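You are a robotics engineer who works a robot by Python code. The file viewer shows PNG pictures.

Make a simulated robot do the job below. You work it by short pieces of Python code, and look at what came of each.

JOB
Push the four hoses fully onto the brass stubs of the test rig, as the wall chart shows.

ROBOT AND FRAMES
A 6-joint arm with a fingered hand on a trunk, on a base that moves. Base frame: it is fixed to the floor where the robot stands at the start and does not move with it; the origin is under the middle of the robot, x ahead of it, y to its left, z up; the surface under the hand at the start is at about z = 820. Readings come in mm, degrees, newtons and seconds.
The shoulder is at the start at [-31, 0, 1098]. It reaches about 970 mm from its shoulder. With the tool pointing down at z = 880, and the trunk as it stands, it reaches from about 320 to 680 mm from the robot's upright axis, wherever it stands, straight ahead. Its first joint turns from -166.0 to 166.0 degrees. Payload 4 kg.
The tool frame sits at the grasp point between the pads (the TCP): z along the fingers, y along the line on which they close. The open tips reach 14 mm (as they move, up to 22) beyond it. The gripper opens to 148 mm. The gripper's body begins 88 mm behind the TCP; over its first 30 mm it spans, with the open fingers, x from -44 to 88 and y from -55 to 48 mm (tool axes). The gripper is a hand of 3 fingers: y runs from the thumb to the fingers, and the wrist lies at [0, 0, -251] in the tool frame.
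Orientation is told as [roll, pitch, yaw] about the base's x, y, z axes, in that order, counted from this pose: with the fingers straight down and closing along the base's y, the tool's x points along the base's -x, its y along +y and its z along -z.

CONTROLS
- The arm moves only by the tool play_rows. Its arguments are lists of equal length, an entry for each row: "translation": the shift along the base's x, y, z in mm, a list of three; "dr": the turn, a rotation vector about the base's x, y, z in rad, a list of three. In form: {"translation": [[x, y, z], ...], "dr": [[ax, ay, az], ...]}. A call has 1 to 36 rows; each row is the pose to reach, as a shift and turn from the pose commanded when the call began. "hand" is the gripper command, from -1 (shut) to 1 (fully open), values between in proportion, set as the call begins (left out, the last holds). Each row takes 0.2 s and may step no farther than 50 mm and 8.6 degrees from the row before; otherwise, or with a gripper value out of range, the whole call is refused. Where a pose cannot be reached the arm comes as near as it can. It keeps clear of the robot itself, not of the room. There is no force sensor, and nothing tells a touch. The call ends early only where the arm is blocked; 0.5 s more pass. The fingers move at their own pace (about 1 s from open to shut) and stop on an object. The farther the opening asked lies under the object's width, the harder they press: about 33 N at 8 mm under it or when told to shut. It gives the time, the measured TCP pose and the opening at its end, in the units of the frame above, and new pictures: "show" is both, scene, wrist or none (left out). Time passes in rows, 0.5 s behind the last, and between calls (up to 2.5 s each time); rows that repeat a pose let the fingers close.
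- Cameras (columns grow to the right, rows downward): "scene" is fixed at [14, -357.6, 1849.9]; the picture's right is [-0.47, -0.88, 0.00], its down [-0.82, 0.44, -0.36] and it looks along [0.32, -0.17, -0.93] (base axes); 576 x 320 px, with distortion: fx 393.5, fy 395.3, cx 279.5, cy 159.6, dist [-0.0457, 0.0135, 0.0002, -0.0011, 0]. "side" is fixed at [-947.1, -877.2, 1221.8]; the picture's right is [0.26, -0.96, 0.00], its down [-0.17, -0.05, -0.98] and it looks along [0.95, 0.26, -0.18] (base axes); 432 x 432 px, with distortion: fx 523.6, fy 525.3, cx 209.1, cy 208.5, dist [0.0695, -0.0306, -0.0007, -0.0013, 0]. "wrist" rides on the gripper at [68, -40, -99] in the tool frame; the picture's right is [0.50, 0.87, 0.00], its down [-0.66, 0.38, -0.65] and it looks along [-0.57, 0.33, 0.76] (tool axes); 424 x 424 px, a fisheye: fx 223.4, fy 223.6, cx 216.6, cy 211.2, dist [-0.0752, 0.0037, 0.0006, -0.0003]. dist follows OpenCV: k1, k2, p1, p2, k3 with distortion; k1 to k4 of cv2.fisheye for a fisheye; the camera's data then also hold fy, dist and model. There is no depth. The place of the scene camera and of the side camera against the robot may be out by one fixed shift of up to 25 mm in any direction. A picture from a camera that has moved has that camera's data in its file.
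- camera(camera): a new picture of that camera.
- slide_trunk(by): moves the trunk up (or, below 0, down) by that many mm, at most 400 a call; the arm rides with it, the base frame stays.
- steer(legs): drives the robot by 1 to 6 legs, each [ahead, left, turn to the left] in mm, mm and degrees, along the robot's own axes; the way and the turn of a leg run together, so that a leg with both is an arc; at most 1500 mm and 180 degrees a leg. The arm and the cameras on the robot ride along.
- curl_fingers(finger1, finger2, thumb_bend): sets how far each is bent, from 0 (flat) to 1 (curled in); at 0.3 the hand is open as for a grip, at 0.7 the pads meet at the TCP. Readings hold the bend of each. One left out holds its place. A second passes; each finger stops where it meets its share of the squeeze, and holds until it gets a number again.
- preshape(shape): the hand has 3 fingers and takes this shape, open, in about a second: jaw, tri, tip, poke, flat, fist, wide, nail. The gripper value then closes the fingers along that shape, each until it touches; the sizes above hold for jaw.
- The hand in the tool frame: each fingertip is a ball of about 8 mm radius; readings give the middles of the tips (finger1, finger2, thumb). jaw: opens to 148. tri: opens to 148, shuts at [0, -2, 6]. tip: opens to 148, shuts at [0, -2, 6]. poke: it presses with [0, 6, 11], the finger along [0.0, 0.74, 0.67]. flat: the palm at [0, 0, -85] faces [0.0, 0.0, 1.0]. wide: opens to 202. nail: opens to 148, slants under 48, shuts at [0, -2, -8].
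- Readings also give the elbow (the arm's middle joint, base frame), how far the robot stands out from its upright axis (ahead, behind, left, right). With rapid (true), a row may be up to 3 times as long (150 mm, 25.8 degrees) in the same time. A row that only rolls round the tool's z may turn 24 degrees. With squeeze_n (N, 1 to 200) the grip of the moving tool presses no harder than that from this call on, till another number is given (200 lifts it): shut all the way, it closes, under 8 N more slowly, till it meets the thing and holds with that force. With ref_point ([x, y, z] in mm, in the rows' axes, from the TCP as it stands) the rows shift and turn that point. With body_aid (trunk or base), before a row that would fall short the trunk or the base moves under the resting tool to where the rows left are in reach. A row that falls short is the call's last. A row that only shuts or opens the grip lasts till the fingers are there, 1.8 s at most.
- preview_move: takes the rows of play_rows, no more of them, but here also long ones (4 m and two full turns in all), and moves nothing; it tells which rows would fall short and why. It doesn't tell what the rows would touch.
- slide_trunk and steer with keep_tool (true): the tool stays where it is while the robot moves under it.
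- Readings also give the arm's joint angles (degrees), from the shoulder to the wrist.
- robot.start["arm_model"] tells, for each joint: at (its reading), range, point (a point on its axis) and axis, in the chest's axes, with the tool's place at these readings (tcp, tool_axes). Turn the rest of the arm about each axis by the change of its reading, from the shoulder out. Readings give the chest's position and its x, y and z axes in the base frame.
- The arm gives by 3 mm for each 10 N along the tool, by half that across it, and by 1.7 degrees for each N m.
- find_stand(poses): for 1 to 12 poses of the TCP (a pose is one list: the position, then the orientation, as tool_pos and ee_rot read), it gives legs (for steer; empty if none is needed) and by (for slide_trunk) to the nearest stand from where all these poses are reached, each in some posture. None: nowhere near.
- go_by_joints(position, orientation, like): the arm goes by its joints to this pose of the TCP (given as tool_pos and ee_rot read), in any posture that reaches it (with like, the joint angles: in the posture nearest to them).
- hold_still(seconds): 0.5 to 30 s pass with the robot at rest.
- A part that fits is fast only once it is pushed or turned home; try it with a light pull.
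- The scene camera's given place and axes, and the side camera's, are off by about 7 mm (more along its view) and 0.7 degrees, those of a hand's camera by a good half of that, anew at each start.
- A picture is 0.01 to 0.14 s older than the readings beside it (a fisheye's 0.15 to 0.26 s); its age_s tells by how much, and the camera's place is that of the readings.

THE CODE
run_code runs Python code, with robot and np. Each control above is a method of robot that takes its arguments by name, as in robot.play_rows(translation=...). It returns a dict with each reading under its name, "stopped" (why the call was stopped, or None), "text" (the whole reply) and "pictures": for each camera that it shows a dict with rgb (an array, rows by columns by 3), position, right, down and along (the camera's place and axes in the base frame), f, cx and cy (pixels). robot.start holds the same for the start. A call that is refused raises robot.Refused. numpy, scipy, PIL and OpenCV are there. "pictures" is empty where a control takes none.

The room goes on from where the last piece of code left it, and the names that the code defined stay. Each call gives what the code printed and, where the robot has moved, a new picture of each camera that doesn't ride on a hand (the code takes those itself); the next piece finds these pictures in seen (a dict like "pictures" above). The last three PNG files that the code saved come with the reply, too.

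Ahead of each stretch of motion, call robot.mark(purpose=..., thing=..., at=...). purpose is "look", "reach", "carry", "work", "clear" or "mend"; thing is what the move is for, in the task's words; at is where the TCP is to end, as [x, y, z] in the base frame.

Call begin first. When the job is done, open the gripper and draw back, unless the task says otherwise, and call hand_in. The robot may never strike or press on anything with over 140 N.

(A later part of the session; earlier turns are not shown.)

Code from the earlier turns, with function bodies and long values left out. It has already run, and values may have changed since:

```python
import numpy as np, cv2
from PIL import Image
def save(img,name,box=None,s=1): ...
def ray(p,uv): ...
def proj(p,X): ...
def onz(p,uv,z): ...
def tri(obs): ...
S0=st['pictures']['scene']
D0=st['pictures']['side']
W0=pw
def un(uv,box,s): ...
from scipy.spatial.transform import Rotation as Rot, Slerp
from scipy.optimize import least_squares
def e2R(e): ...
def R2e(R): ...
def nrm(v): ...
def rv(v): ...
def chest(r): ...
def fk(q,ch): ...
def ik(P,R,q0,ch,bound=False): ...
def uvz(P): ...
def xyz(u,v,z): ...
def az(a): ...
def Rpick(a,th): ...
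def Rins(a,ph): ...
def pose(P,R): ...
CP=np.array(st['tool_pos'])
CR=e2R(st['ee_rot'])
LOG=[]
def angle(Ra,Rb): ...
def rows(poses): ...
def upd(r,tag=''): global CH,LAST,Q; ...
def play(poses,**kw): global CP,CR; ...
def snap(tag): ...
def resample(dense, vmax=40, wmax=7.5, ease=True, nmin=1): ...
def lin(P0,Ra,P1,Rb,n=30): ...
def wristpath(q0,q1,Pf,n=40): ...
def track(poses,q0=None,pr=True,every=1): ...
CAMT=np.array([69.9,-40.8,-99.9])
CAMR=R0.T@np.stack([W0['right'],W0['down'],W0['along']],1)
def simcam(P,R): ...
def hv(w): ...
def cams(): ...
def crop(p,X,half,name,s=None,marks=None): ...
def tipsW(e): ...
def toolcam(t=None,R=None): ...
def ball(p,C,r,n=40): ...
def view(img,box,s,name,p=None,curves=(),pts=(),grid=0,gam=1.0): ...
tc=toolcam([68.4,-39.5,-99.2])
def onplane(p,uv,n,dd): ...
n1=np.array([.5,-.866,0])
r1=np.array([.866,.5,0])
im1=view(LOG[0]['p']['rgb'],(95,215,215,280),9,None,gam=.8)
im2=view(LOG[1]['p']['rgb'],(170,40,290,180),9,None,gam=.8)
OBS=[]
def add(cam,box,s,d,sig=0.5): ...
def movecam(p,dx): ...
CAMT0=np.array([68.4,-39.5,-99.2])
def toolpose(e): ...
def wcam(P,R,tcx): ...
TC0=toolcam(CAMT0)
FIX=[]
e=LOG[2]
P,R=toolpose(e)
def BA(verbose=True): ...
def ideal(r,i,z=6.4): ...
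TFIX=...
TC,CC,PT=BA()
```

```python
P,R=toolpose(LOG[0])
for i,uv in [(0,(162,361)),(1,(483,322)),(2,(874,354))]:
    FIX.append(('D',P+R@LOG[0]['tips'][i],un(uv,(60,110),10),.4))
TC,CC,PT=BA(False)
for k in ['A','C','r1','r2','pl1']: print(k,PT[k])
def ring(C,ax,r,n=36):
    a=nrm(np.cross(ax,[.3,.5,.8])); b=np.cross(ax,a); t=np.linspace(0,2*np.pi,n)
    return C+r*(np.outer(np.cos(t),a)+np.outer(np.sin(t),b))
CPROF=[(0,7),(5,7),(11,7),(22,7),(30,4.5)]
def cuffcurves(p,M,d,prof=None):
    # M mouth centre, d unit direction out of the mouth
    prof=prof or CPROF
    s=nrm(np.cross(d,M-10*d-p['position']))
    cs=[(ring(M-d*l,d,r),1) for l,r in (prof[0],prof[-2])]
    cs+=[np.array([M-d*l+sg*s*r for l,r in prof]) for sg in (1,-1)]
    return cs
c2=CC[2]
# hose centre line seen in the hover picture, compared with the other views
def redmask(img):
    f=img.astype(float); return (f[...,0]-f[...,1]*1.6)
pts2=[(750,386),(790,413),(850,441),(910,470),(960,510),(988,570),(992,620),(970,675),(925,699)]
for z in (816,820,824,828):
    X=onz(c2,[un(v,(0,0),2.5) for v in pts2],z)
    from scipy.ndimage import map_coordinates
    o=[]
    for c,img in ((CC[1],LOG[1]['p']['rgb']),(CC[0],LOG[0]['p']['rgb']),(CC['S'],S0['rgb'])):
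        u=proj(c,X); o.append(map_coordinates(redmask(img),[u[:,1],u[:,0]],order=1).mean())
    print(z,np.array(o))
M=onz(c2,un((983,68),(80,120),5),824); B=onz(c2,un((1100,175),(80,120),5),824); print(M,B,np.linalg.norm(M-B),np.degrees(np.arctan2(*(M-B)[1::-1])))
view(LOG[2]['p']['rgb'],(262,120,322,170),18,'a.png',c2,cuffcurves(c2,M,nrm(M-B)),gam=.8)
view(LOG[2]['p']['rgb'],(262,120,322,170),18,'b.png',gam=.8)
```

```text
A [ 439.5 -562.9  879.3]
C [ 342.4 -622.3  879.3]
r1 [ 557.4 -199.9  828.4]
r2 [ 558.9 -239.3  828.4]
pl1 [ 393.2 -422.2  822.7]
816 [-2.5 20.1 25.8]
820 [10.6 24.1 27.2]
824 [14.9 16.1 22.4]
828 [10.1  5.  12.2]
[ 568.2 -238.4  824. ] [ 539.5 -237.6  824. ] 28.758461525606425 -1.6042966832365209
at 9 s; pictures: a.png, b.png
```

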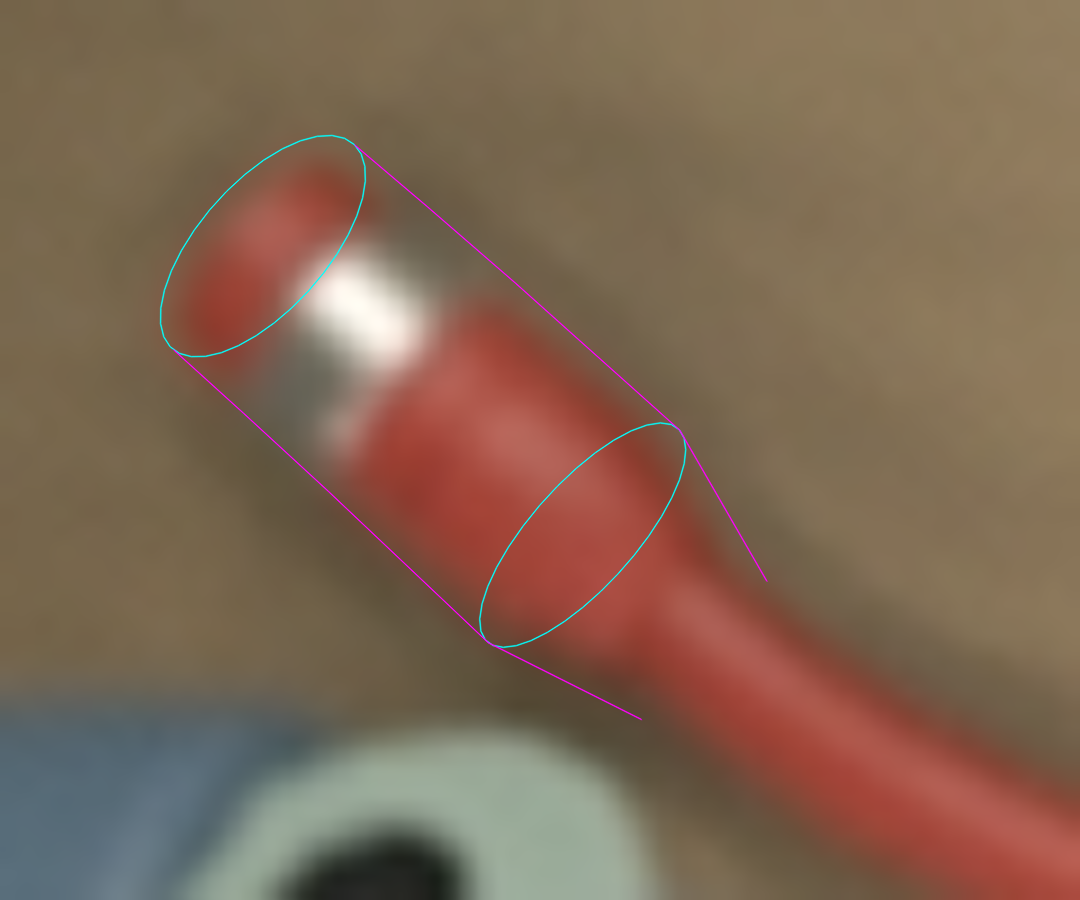

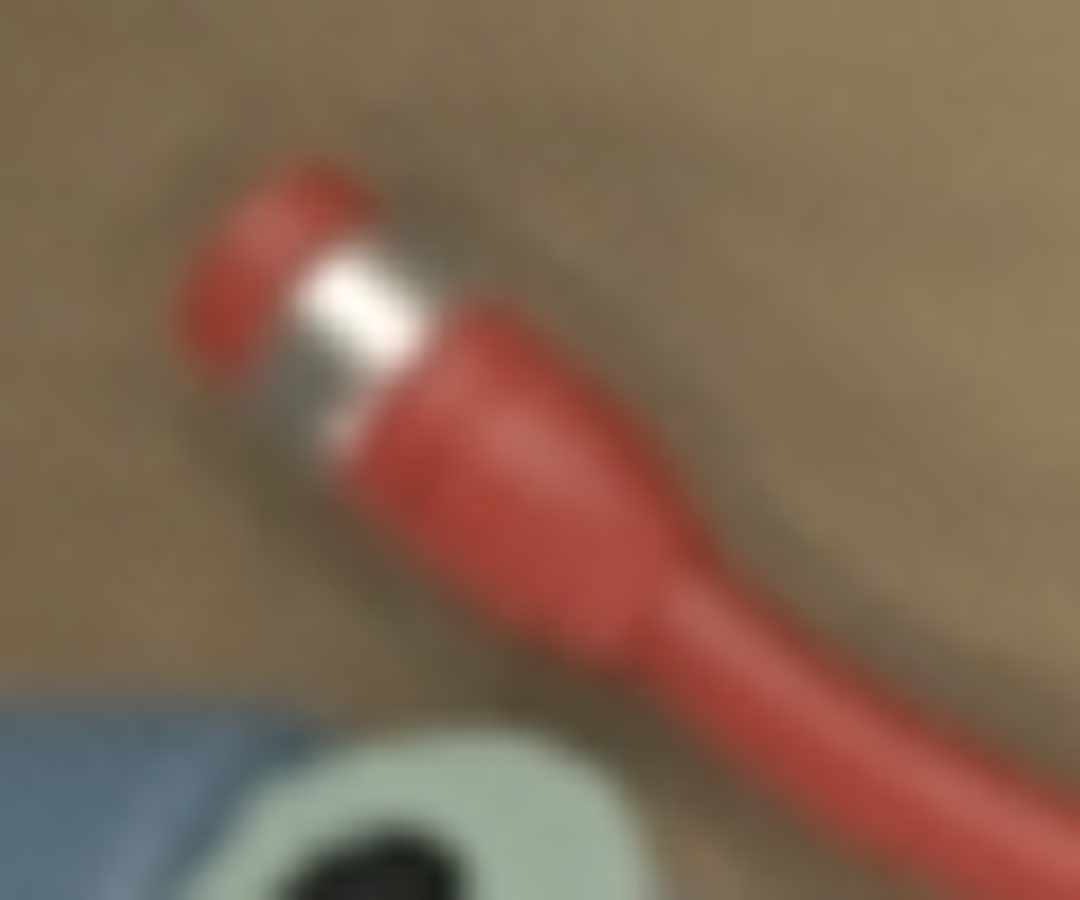

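```python
CPROF=[(0,6.5),(4,6.5),(10,6.5),(19,6.5),(25,4.7)]
PIN=np.array([0,8.4,6.4])
Rg=Rpick(-2,52); Pp=np.array([549.6,-198.5,826.])
Pg=Pp-Rg@PIN
seg=resample(lin(CP,CR,Pg+[0,0,19],Rg),vmax=22)
r=play(seg,hand=hv(28))
e=snap('over r1')
def ecam(e): return wcam(*toolpose(e),TC)
c=ecam(e)
view(e['p']['rgb'],(150,110,330,260),7,'a.png',c,cuffcurves(c,np.array([565.6,-199,824]),az(-2))+cuffcurves(c,np.array([567,-238.3,824]),az(-1.6)),gam=.8)
save(e['p']['rgb'],'b.png',None,2.5)
```

```text
t=10.6 stop=None pos=[ 548.8 -197.6  856.6] err=[-0.9  0.9  1. ] rot_err=[ 0.   0.4 -0.2] q=[ 25.9  37.8   0.  118.1 146.1  39.2  15.6] w=27.4 bend=[0.63, 0.63, 0.63] tips=[[18.5, 9.4, 5.5], [-18.4, 10.1, 6.3], [0.7, -21.4, 6.5]] chest=[-60.0, -1.1, 1102.5]
snap 3 over r1 cam in tool [ 68.1 -38.5 -99.9]
at 11 s; pictures: scene, side, a.png, b.png
```

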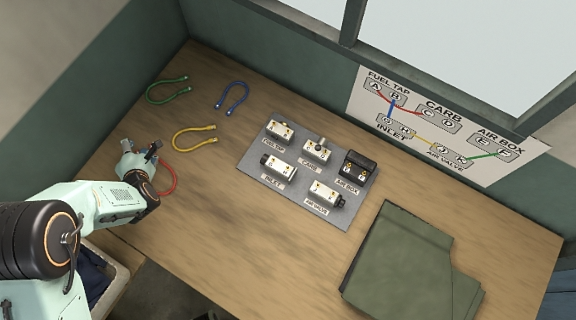

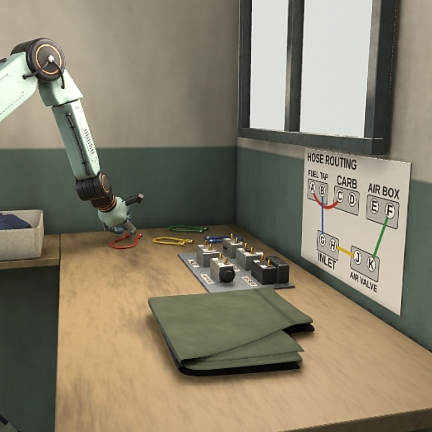

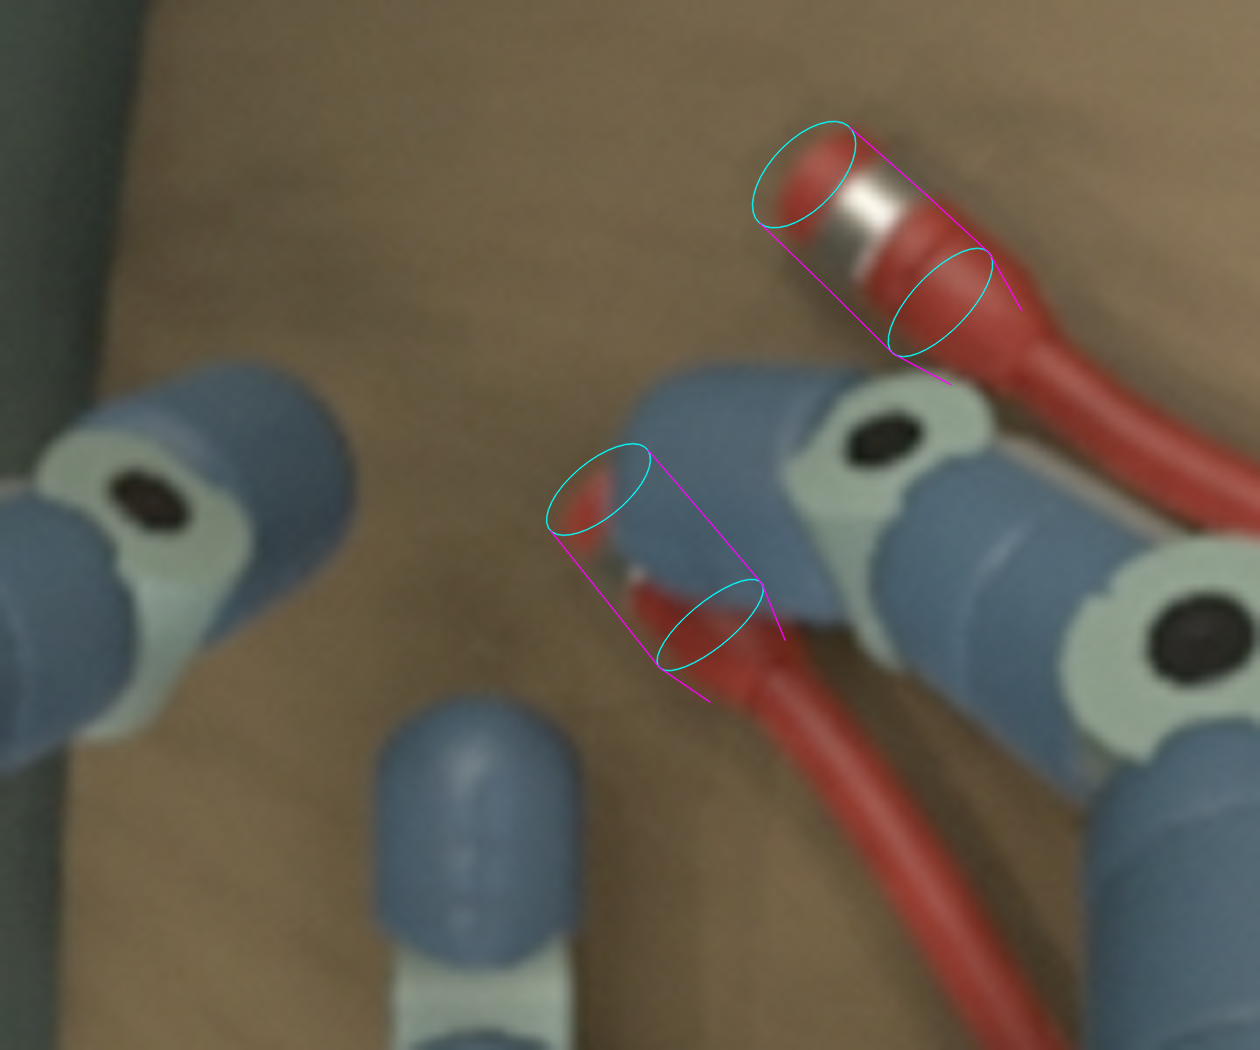

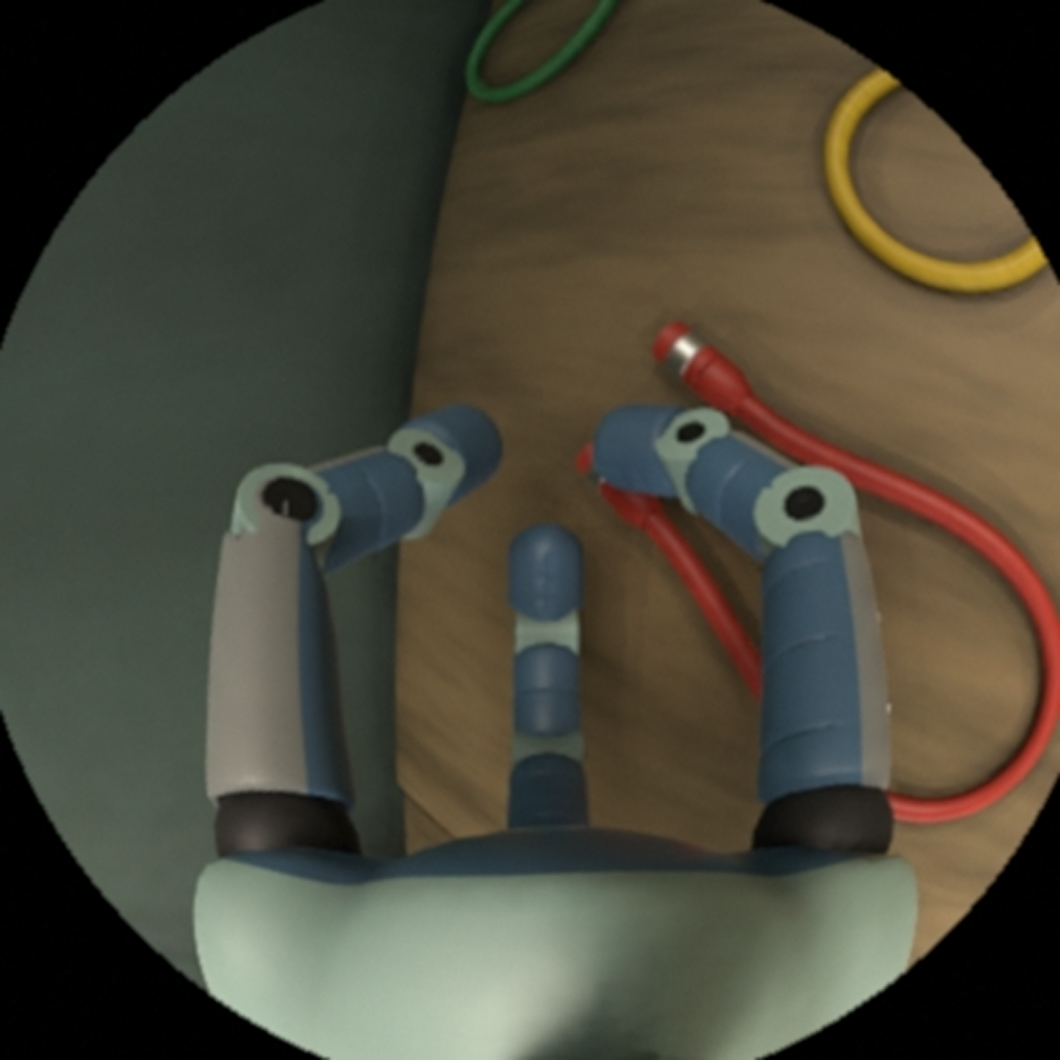

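```python
from scipy.ndimage import map_coordinates, gaussian_filter
def samp(img,uv): return np.stack([map_coordinates(img[...,k].astype(float),[uv[...,1],uv[...,0]],order=1,mode='nearest') for k in range(3)],-1)
def iscol(c,col):
    r,g,b=c[...,0],c[...,1],c[...,2]; s=r+g+b+1e-6
    if col=='r': return (r-g)/s>0.2
    if col=='y': return ((g-b)/s>0.2)&(r>g*.95)&(r-g<.14*s)&(s>150)
    if col=='g': return ((g-r)/s>0.1)&((g-b)/s>0.09)
    if col=='b': return ((b-r)/s>0.18)&((b-g)/s>0.13)
    if col=='f': return ((b-r)/s>0.03)&((b-g)/s<0.13)&((b-g)/s>0.0)
def silpts(p,M,d,prof,ls=None,front=True):
    L=np.array([a for a,b in prof]); Rr=np.array([b for a,b in prof])
    ls=ls if ls is not None else [0.8,2.,11.5,13,14.5,16,17.5,19,20.5,22,23.5]
    v=nrm(M-10*d-p['position']); s=nrm(np.cross(d,v)); w=np.cross(s,d)
    X=[];N=[]
    for l in ls:
        for sg in (1,-1): X.append(M-d*l+sg*s*np.interp(l,L,Rr)); N.append(sg*s)
    if front:
        w=w*np.sign((w-v*(w@v))@(d-v*(d@v)))
        for a in np.radians([-60,-40,-20,0,20,40,60]):
            q=w*np.cos(a)+s*np.sin(a); X.append(M+q*Rr[0]); T=-w*np.sin(a)+s*np.cos(a); n=nrm(np.cross(T,v)); N.append(n*np.sign(n@(d+q*.5)))
    return np.array(X),np.array(N)
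def edges(img,p,X,N,col,rng=3.,fing=True):
    u=proj(p,X); n=proj(p,X+N*.3)-u; n/=np.linalg.norm(n,axis=1,keepdims=True)
    t=np.arange(-rng-2,rng+2.01,.25); pr=samp(img,u[:,None]+n[:,None]*t[None,:,None]); out=[]
    for i in range(len(u)):
        m=iscol(pr[i],col); js=[j for j in range(7,len(t)-9) if m[j] and not m[j+1]]
        if not js: continue
        j=min(js,key=lambda j:abs(t[j])); ci=pr[i,j-7:j-4].mean(0); co=pr[i,j+6:j+9].mean(0)
        if not iscol(ci,col) or iscol(co,col) or (fing and iscol(co,'f')): continue
        dd=ci-co; dd=dd-0.7*dd.mean(); a=(pr[i]-co)@dd/((ci-co)@dd)
        ks=[k for k in range(j-6,j+7) if a[k]>=.5>a[k+1]]
        if not ks: continue
        k=ks[0]; te=t[k]+.25*(a[k]-.5)/(a[k]-a[k+1]); out.append((i,u[i]+n[i]*te,n[i]))
    return out
def fitcuff(views,M,d,col,prior,prof=None,it=4,fitr=False,rng=3.,ls=None,fing=True):
    # views: (img, cam); prior(M,d)-> residuals
    prof=list(prof or CPROF); M=np.array(M,float); d=nrm(d)
    for _ in range(it):
        E=[edges(img,p,*silpts(p,M,d,prof,ls),col,rng,fing) for img,p in views]
        a=nrm(np.cross(d,[.3,.5,.8])); b=np.cross(d,a)
        def mk(x): return M+x[:3],nrm(d+a*x[3]/30+b*x[4]/30),[(l,r+(x[5] if fitr else 0)) for l,r in prof]
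        def f(x):
            Mx,dx,pf=mk(x); r=[]
            for (img,p),Ev in zip(views,E):
                u=proj(p,silpts(p,Mx,dx,pf,ls)[0]); r+=[((u[i]-q)@n)/.35 for i,q,n in Ev]
            return np.r_[r,prior(Mx,dx),x*1e-2]
        s=least_squares(f,np.zeros(6),loss='soft_l1'); M,d,prof=mk(s.x)
    print('fit: edges',[len(x) for x in E],'rms %.2f px'%(0.35*np.sqrt(np.mean(s.fun[:sum(map(len,E))]**2))),'r %.2f'%prof[0][1])
    return M,d,E
def azd(d): return np.degrees(np.arctan2(d[1],d[0]))
V=[(LOG[i]['p']['rgb'],ecam(LOG[i])) for i in (2,3)]
for z in (822,824,826):
  for vs in ([V[0]],[V[1]]):
    M,d,E=fitcuff(vs,[565,-238.3,z],az(-1.6),'r',lambda M,d:[(M[2]-z)/.01,d[2]/.001],fitr=True); print(z,M,azd(d))
M2,d2,E=fitcuff(V,[565,-238.3,824],az(-1.6),'r',lambda M,d:[(M[2]-824)/.01,d[2]/.001]); print(M2,azd(d2))
M1,d1,E=fitcuff(V[1:],[563.5,-199,824],az(-2),'r',lambda M,d:[(M[2]-824)/.01,d[2]/.001,(azd(d)+2)/2]); print(M1,azd(d1))
c=V[1][1]
view(V[1][0],(215,115,315,225),10,'a.png',c,cuffcurves(c,M1,d1)+cuffcurves(c,M2,d2),gam=.8)
```

```text
fit: edges [29] rms 0.21 px r 6.38
822 [ 568.7 -236.7  822. ] -0.45043262199986667
fit: edges [29] rms 0.31 px r 6.38
822 [ 565.8 -238.5  822. ] 1.3444639002945653
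fit: edges [29] rms 0.20 px r 6.29
824 [ 567.7 -237.   824. ] -0.34222191666333146
fit: edges [29] rms 0.25 px r 6.28
824 [ 564.7 -238.9  824. ] 1.2313015171303965
fit: edges [29] rms 0.18 px r 6.21
826 [ 566.7 -237.3  826. ] -0.2975729369643
fit: edges [29] rms 0.20 px r 6.18
826 [ 563.5 -239.3  826. ] 1.2220487768123738
fit: edges [21, 29] rms 1.57 px r 6.50
[ 564.7 -238.8  824. ] 0.45113065519840745
fit: edges [14] rms 0.30 px r 6.50
[ 563.9 -199.9  824. ] -0.6463361922533502
at 11 s; pictures: a.png
```

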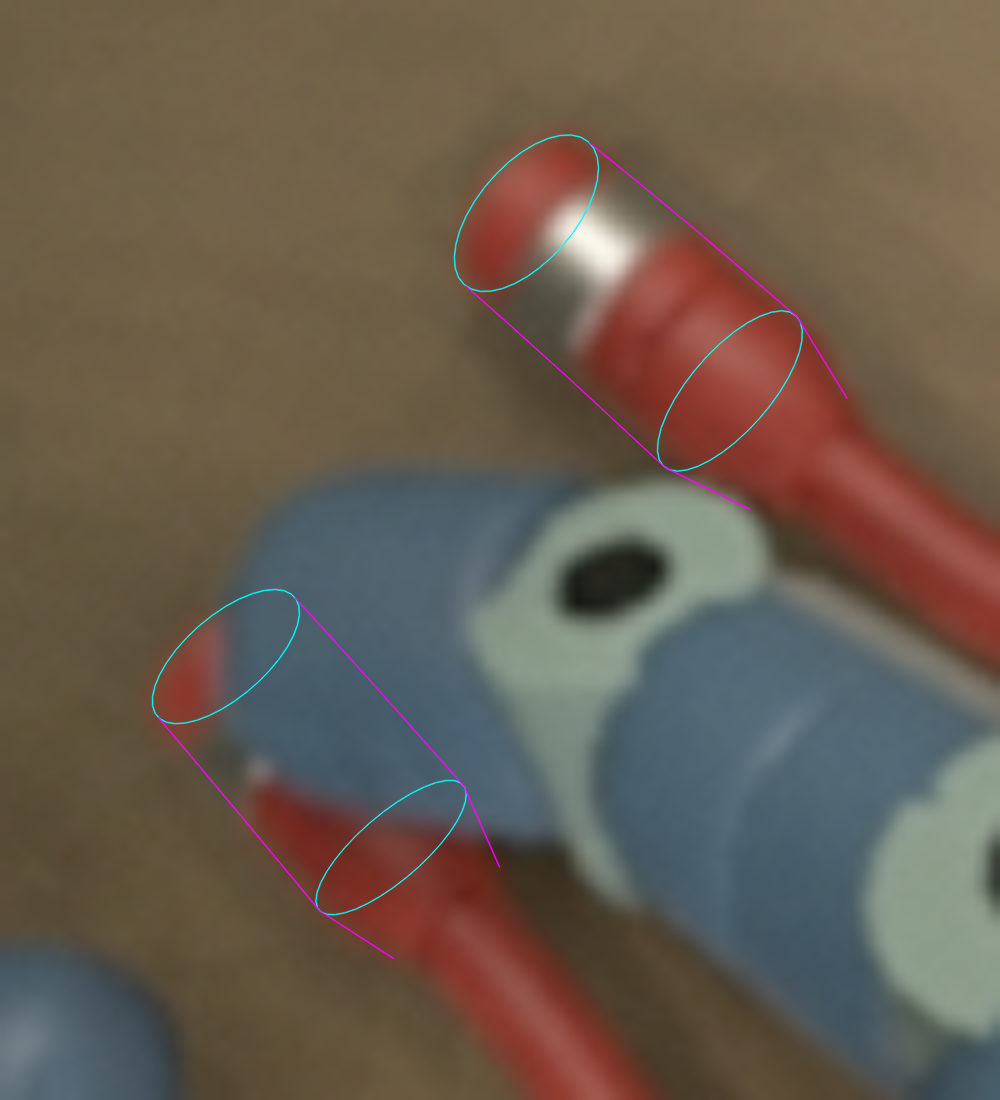

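```python
CPROF=[(0,6.3),(4,6.3),(10,6.3),(19.5,6.3),(26,4.6)]
Pe,Re=toolpose(LOG[3]); OFF=CP-Pe; print('off',OFF)
Rg=Rpick(-1,52); Pp=M1-16*az(-1); Pp[2]=826.5
Pg=Pp-Rg@PIN-2.3*Rg[:,0]
OFF[2]*=0.5
T=Pg+OFF; print(T-CP)
mid=np.array([T[0],T[1],CP[2]-5])
r=play([(mid,Rg),(T+[0,0,7],Rg),(T+[0,0,2.5],Rg),(T,Rg)])
e=snap('down r1'); c=ecam(e); print(toolpose(e)[0]-CP)
V=[(e['p']['rgb'],c)]
M1n,d1n,E=fitcuff(V,M1,d1,'r',lambda M,d:[(M[2]-824)/.01,d[2]/.001]); print(M1n,azd(d1n))
M2n,d2n,E=fitcuff(V,M2,d2,'r',lambda M,d:[(M[2]-824)/.01,d[2]/.001]); print(M2n,azd(d2n))
view(e['p']['rgb'],(160,110,320,250),8,'a.png',c,cuffcurves(c,M1n,d1n)+cuffcurves(c,M2n,d2n),gam=.7)
```

```text
off [ 1.4 -0.5 -0.2]
[ -0.3   0.7 -18.6]
t=11.8 stop=None pos=[ 549.3 -199.3  838.7] err=[-0.1 -1.5  1.8] rot_err=[-0.2 -0.3 -0.2] q=[ 26.2  40.5   0.  117.1 146.1  41.4  13.9] w=27.4 bend=[0.63, 0.63, 0.62] tips=[[17.5, 9.6, 6.0], [-18.6, 9.0, 5.7], [0.7, -21.4, 6.5]] chest=[-60.5, -0.9, 1102.5]
snap 4 down r1 cam in tool [  66.9  -40.6 -100. ]
[-0.1 -1.2  2.3]
fit: edges [27] rms 0.41 px r 6.30
[ 565.1 -197.5  824. ] 0.8080829015162116
fit: edges [28] rms 0.36 px r 6.30
[ 566.7 -236.9  824. ] 5.456836587730212
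at 12 s; pictures: scene, side, a.png
```

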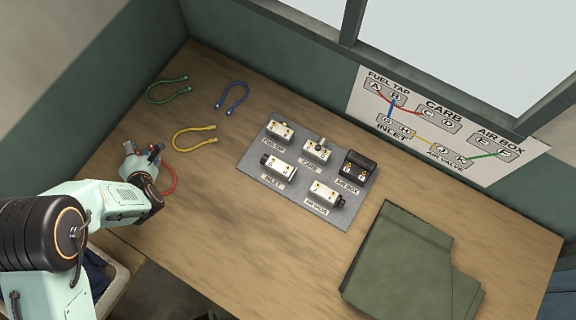

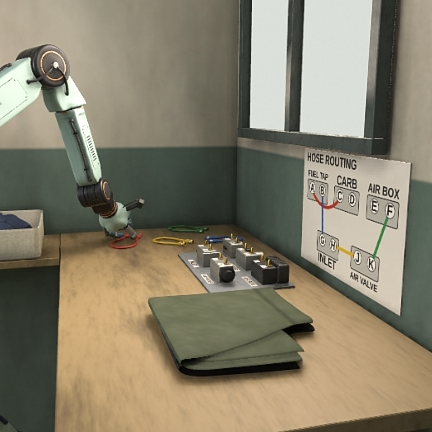

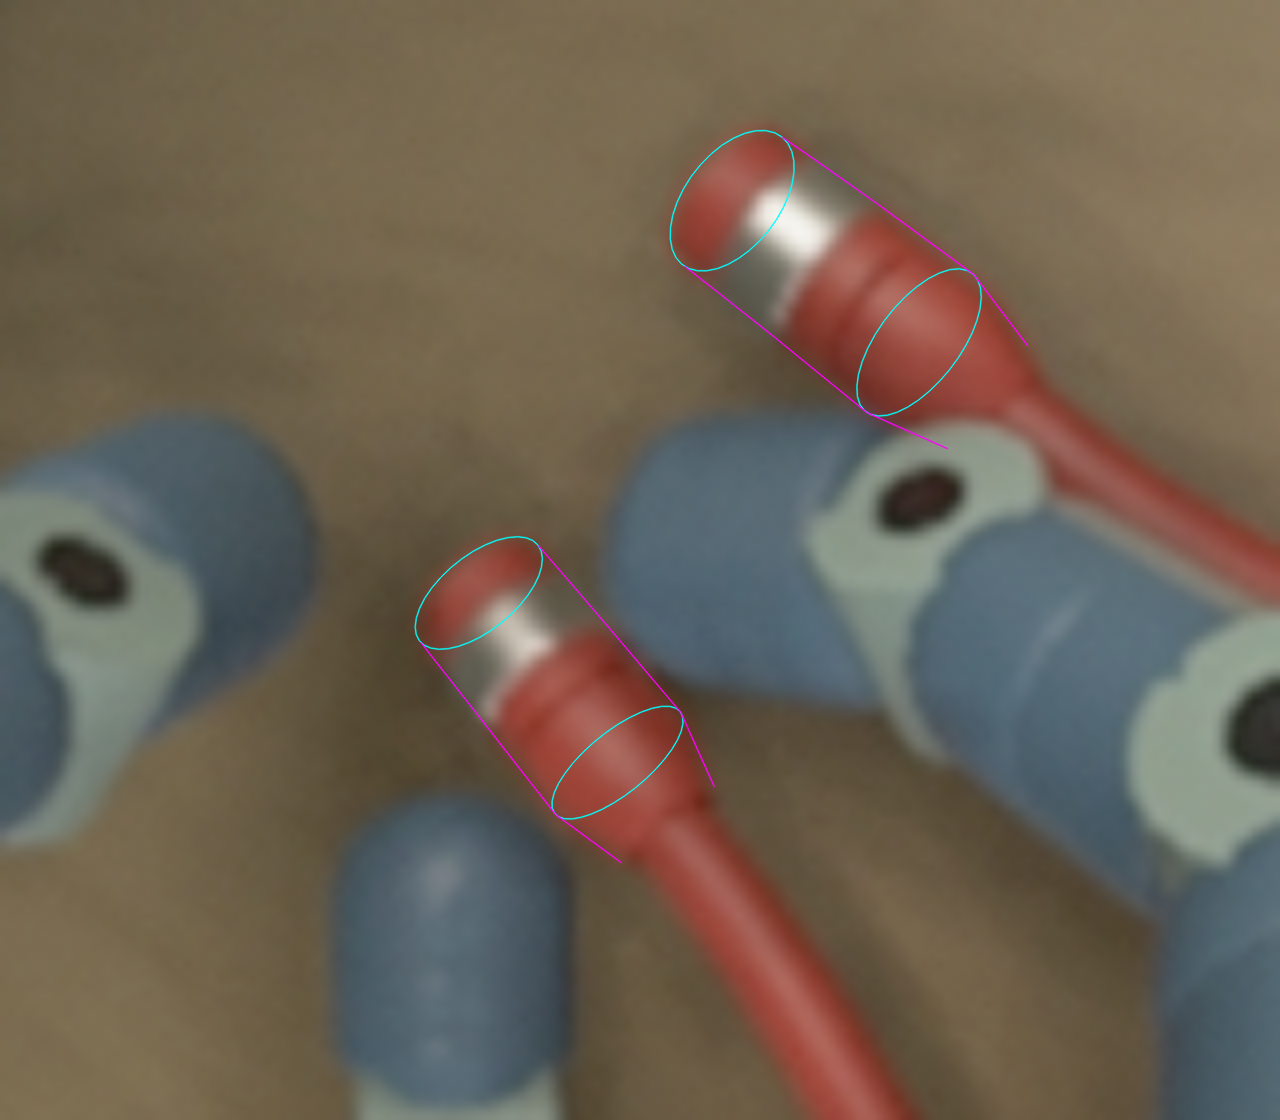

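```python
r=play([(CP+[0,0,0.4],CR)]*2,hand=-1)
e=snap('shut r1'); c=ecam(e); print(toolpose(e)[0]-CP)
def tfit(e,M,d,col,prior,**kw): return fitcuff([(e['p']['rgb'],TC)],M,d,col,prior,**kw)
Pe,Re=toolpose(e); Mt=Re.T@(M1n-Pe); dt=Re.T@d1n; print(Mt,dt)
view(e['p']['rgb'],(160,110,320,250),8,'a.png',gam=.7)
```

```text
t=13.9 stop=None pos=[ 549.4 -199.4  838.2] err=[-0.  -1.6  0.9] rot_err=[-0.2 -0.3 -0.2] q=[ 26.2  40.6   0.  117.1 146.1  41.4  14. ] w=2.8 bend=[0.7, 0.7, 0.74] tips=[[9.7, 0.3, 5.0], [-8.8, -1.0, 4.8], [0.2, 0.0, 0.8]] chest=[-60.4, -0.9, 1102.4]
snap 5 shut r1 cam in tool [  66.9  -40.5 -100.1]
[-0.2 -1.2  1.1]
[-1.9  1.7 21.4] [-0.  -0.6  0.8]
at 14 s; pictures: scene, side, a.png
```

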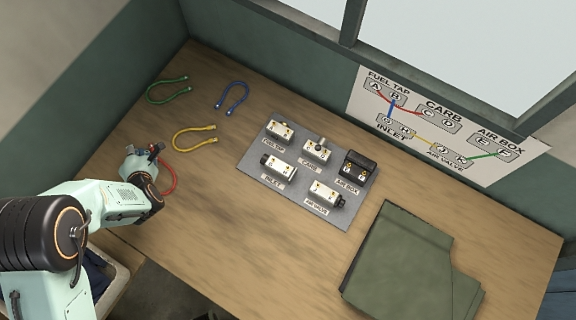

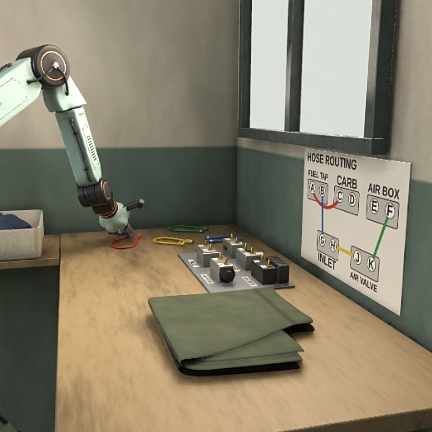

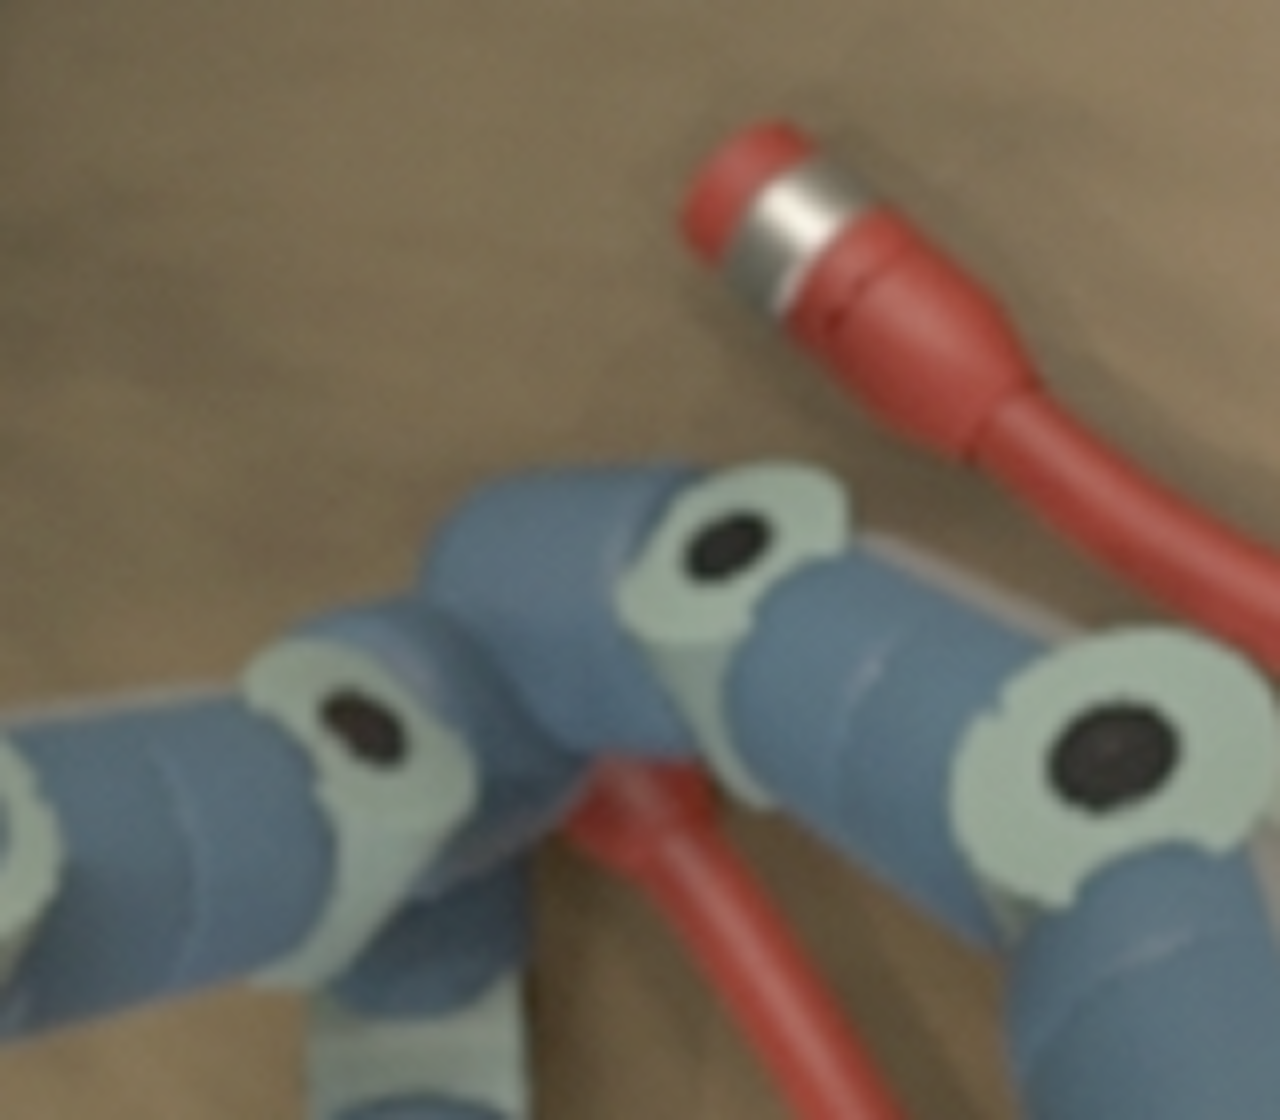

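```python
robot.mark(purpose='mend',thing='red hose',at=[float(x) for x in CP])
r=play([(CP,CR)]*2,hand=hv(28),squeeze_n=22)
e=snap('reopen r1'); c=ecam(e); print(toolpose(e)[0]-CP)
V=[(e['p']['rgb'],c)]
M1n,d1n,E=fitcuff(V,M1n+[-1.5,-1.5,2.4],d1n,'r',lambda M,d:[(M[2]-826.4)/.01,d[2]/.001]); print(M1n,azd(d1n))
Pe,Re=toolpose(e); print('tool',Re.T@(M1n-Pe),Re.T@d1n*10)
view(e['p']['rgb'],(160,110,320,250),8,'a.png',c,cuffcurves(c,M1n,d1n),gam=.7)
```

```text
t=15.2 stop=None pos=[ 549.8 -199.2  839.1] err=[ 0.4 -1.4  1.8] rot_err=[-0.2 -0.4 -0.2] q=[ 26.2  40.5   0.  117.  146.1  41.5  14. ] w=29.3 bend=[0.63, 0.63, 0.62] tips=[[19.1, 10.2, 5.0], [-18.7, 10.1, 4.7], [0.1, -22.1, 6.4]] chest=[-60.4, -0.8, 1102.5]
snap 6 reopen r1 cam in tool [  66.9  -40.6 -100.1]
[ 0.5 -1.2  2.4]
fit: edges [29] rms 0.27 px r 6.30
[ 563.5 -198.5  826.4] -0.21963062803419173
tool [-0.8  2.3 18.9] [-0.2 -6.1  7.9]
at 15 s; pictures: scene, side, a.png
```

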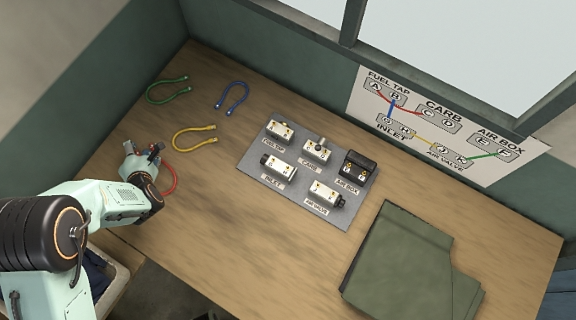

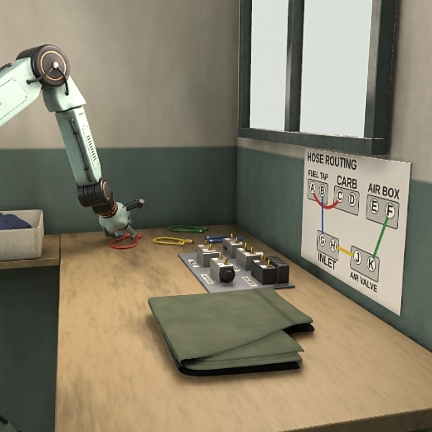

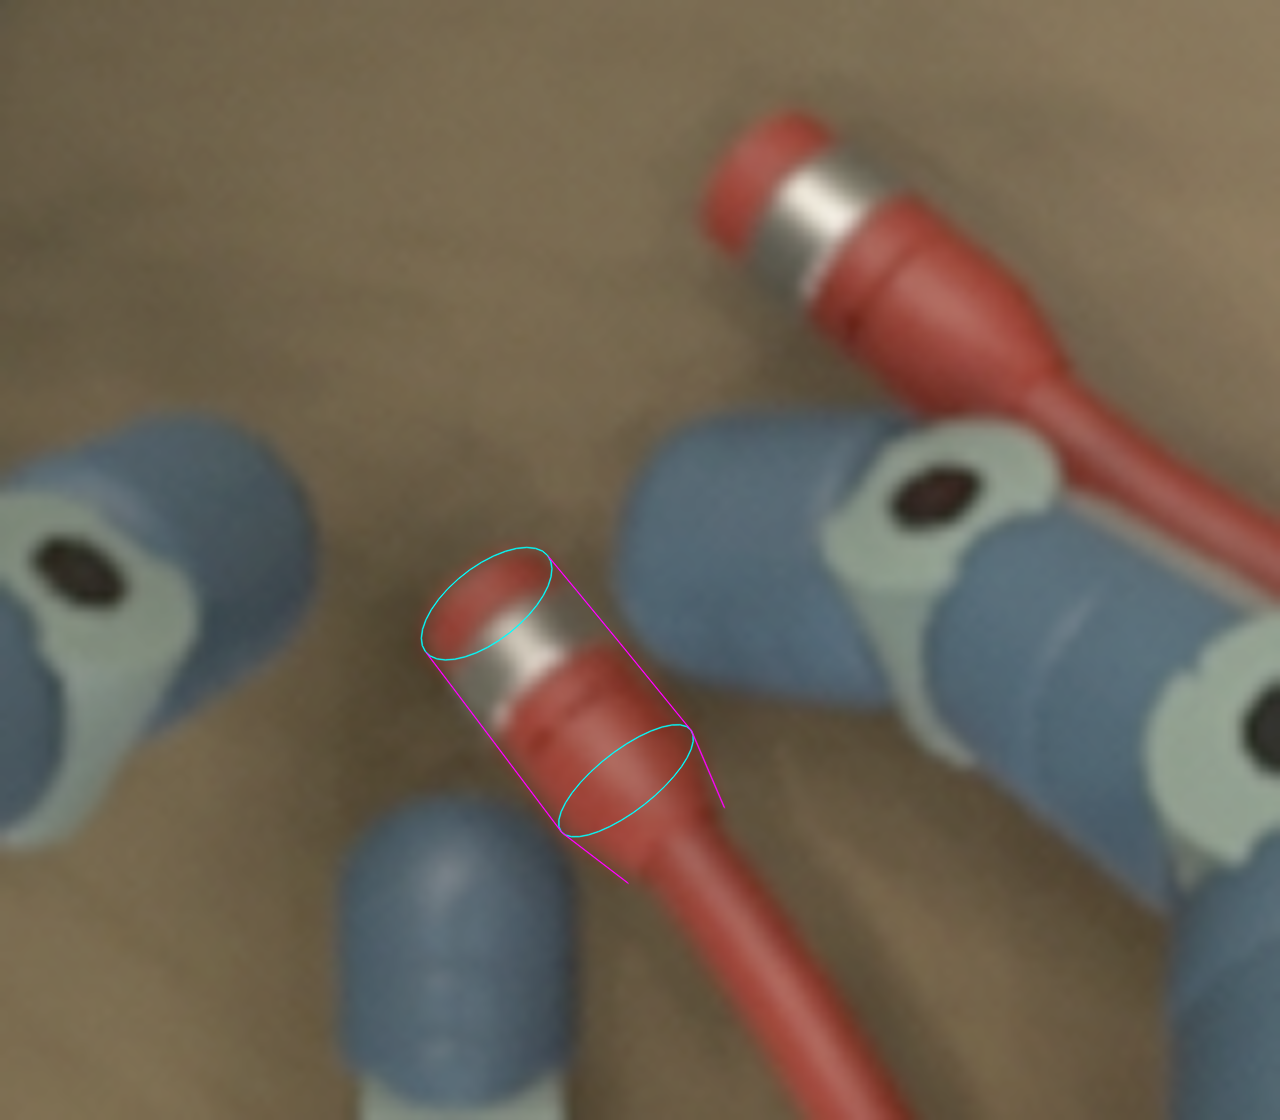

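```python
r=robot.curl_fingers(finger1=0.7,finger2=0.7); upd(r)
e=snap('pinch r1'); c=ecam(e); print(toolpose(e)[0]-CP)
view(e['p']['rgb'],(160,110,320,250),8,'a.png',gam=.7)
```

```text
t=16.2 stop=None pos=[ 548.4 -198.9  839.6] err=[-1.  -1.1  2.3] rot_err=[-0.1 -0.3 -0.2] q=[ 26.2  40.6   0.  117.1 146.1  41.4  14. ] w=17.4 bend=[0.65, 0.65, 0.62] tips=[[14.9, 6.7, 7.5], [-13.9, 6.8, 8.3], [0.1, -22.1, 6.4]] chest=[-60.4, -0.9, 1102.5]
snap 7 pinch r1 cam in tool [ 67.  -40.1 -99. ]
[-0.7 -1.   1.7]
at 16 s; pictures: scene, side, a.png
```

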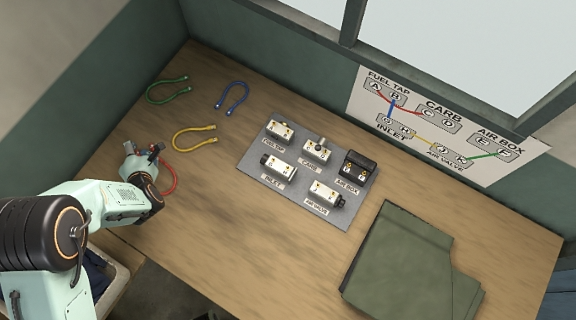

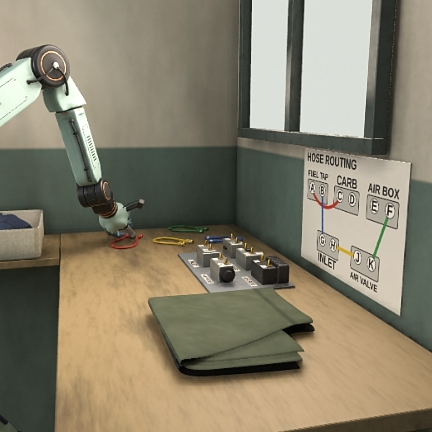

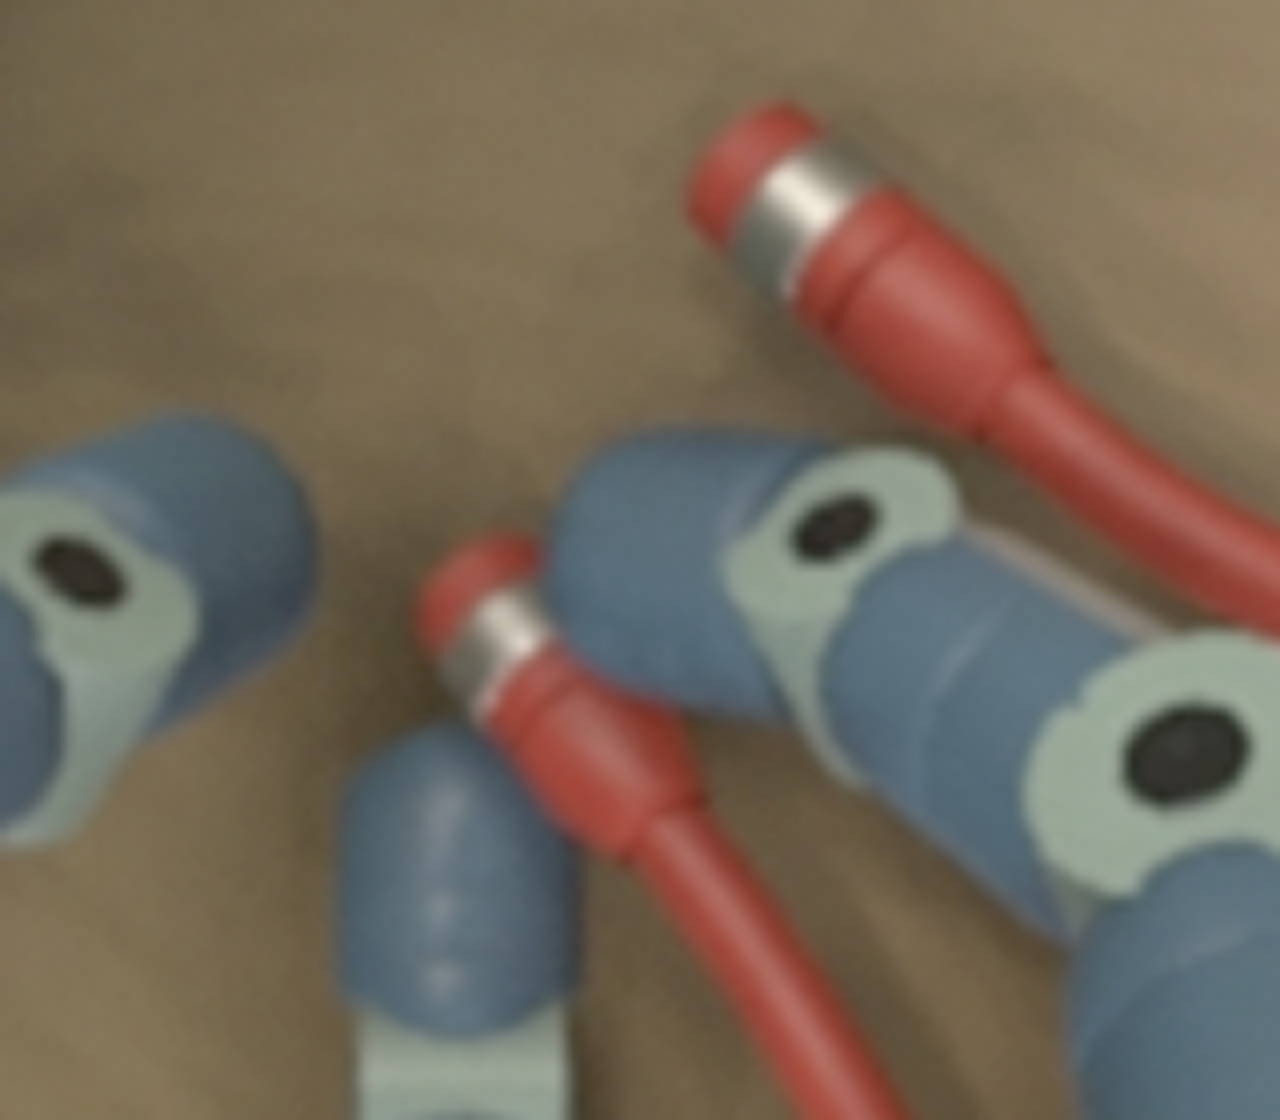

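```python
robot.mark(purpose='carry',thing='red hose',at=[float(x) for x in PT['C']+[0,0,15]])
def pinprior(e,w=0.3):
    t=e['tips']; mid=(t[0]+t[1])/2; ax=nrm(t[0]-t[1])
    def pr(M,d):
        q=M-mid; q=q-d*(q@d)
        return [(q@ax)/w, (q@np.cross(ax,d))/3., (d@ax)/0.08]
    return pr
def inhand(e,M,d,col,**kw):
    M,d,E=tfit(e,M,d,col,pinprior(e),**kw)
    t=e['tips']; mid=(t[0]+t[1])/2; q=M-mid
    print('mouth',M,'d',np.round(d,3).tolist(),'phi %.1f side %.1f'%(np.degrees(np.arctan2(-d[1],d[2])),np.degrees(np.arcsin(d[0]))),'ahead %.1f'%(q@d),'off',q-d*(q@d))
    return M,d
Mt,dt=inhand(LOG[7],[0,1,19],[0,-.61,.79],'r')
r=play([(CP+[0,0,z],CR) for z in (4,12,24,35,40)])
e=snap('lift r1'); e['S'],e['D']=cams()
Mt,dt=inhand(e,Mt,dt,'r')
view(e['p']['rgb'],(130,90,424,350),4,'a.png',TC,cuffcurves(TC,Mt,dt),gam=.7)
crop(CC['D']|{'rgb':e['D']['rgb']},CP-[60,0,20],45,'b.png')
```

```text
fit: edges [13] rms 0.91 px r 6.30
mouth [-1.3  2.1 20.5] d [-0.131, -0.48, 0.868] phi 28.9 side -7.5 ahead 13.4 off [-0.   1.7  0.9]
t=17.6 stop=None pos=[ 548.1 -199.8  879.5] err=[-1.3 -2.   2.2] rot_err=[-0.2 -0.1 -0.2] q=[ 26.7  34.6   0.  118.7 142.3  38.   18.2] w=19.2 bend=[0.64, 0.64, 0.62] tips=[[15.1, 8.5, 8.9], [-14.5, 8.5, 8.8], [0.1, -22.1, 6.4]] chest=[-60.1, -1.0, 1102.5]
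snap 8 lift r1 cam in tool [ 68.9 -39.7 -99.7]
numpy/_core/fromnumeric.py:3860: RuntimeWarning: Mean of empty slice.
  return _methods._mean(a, axis=axis, dtype=dtype,
numpy/_core/_methods.py:144: RuntimeWarning: invalid value encountered in scalar divide
  ret = ret.dtype.type(ret / rcount)
fit: edges [0] rms nan px r 6.30
mouth [ 0.3  2.1 20.5] d [-0.003, -0.484, 0.875] phi 28.9 side -0.2 ahead 13.3 off [-0. -0. -0.]
b.png box (73, 185) s 11
at 18 s; pictures: scene, side, a.png, b.png
```

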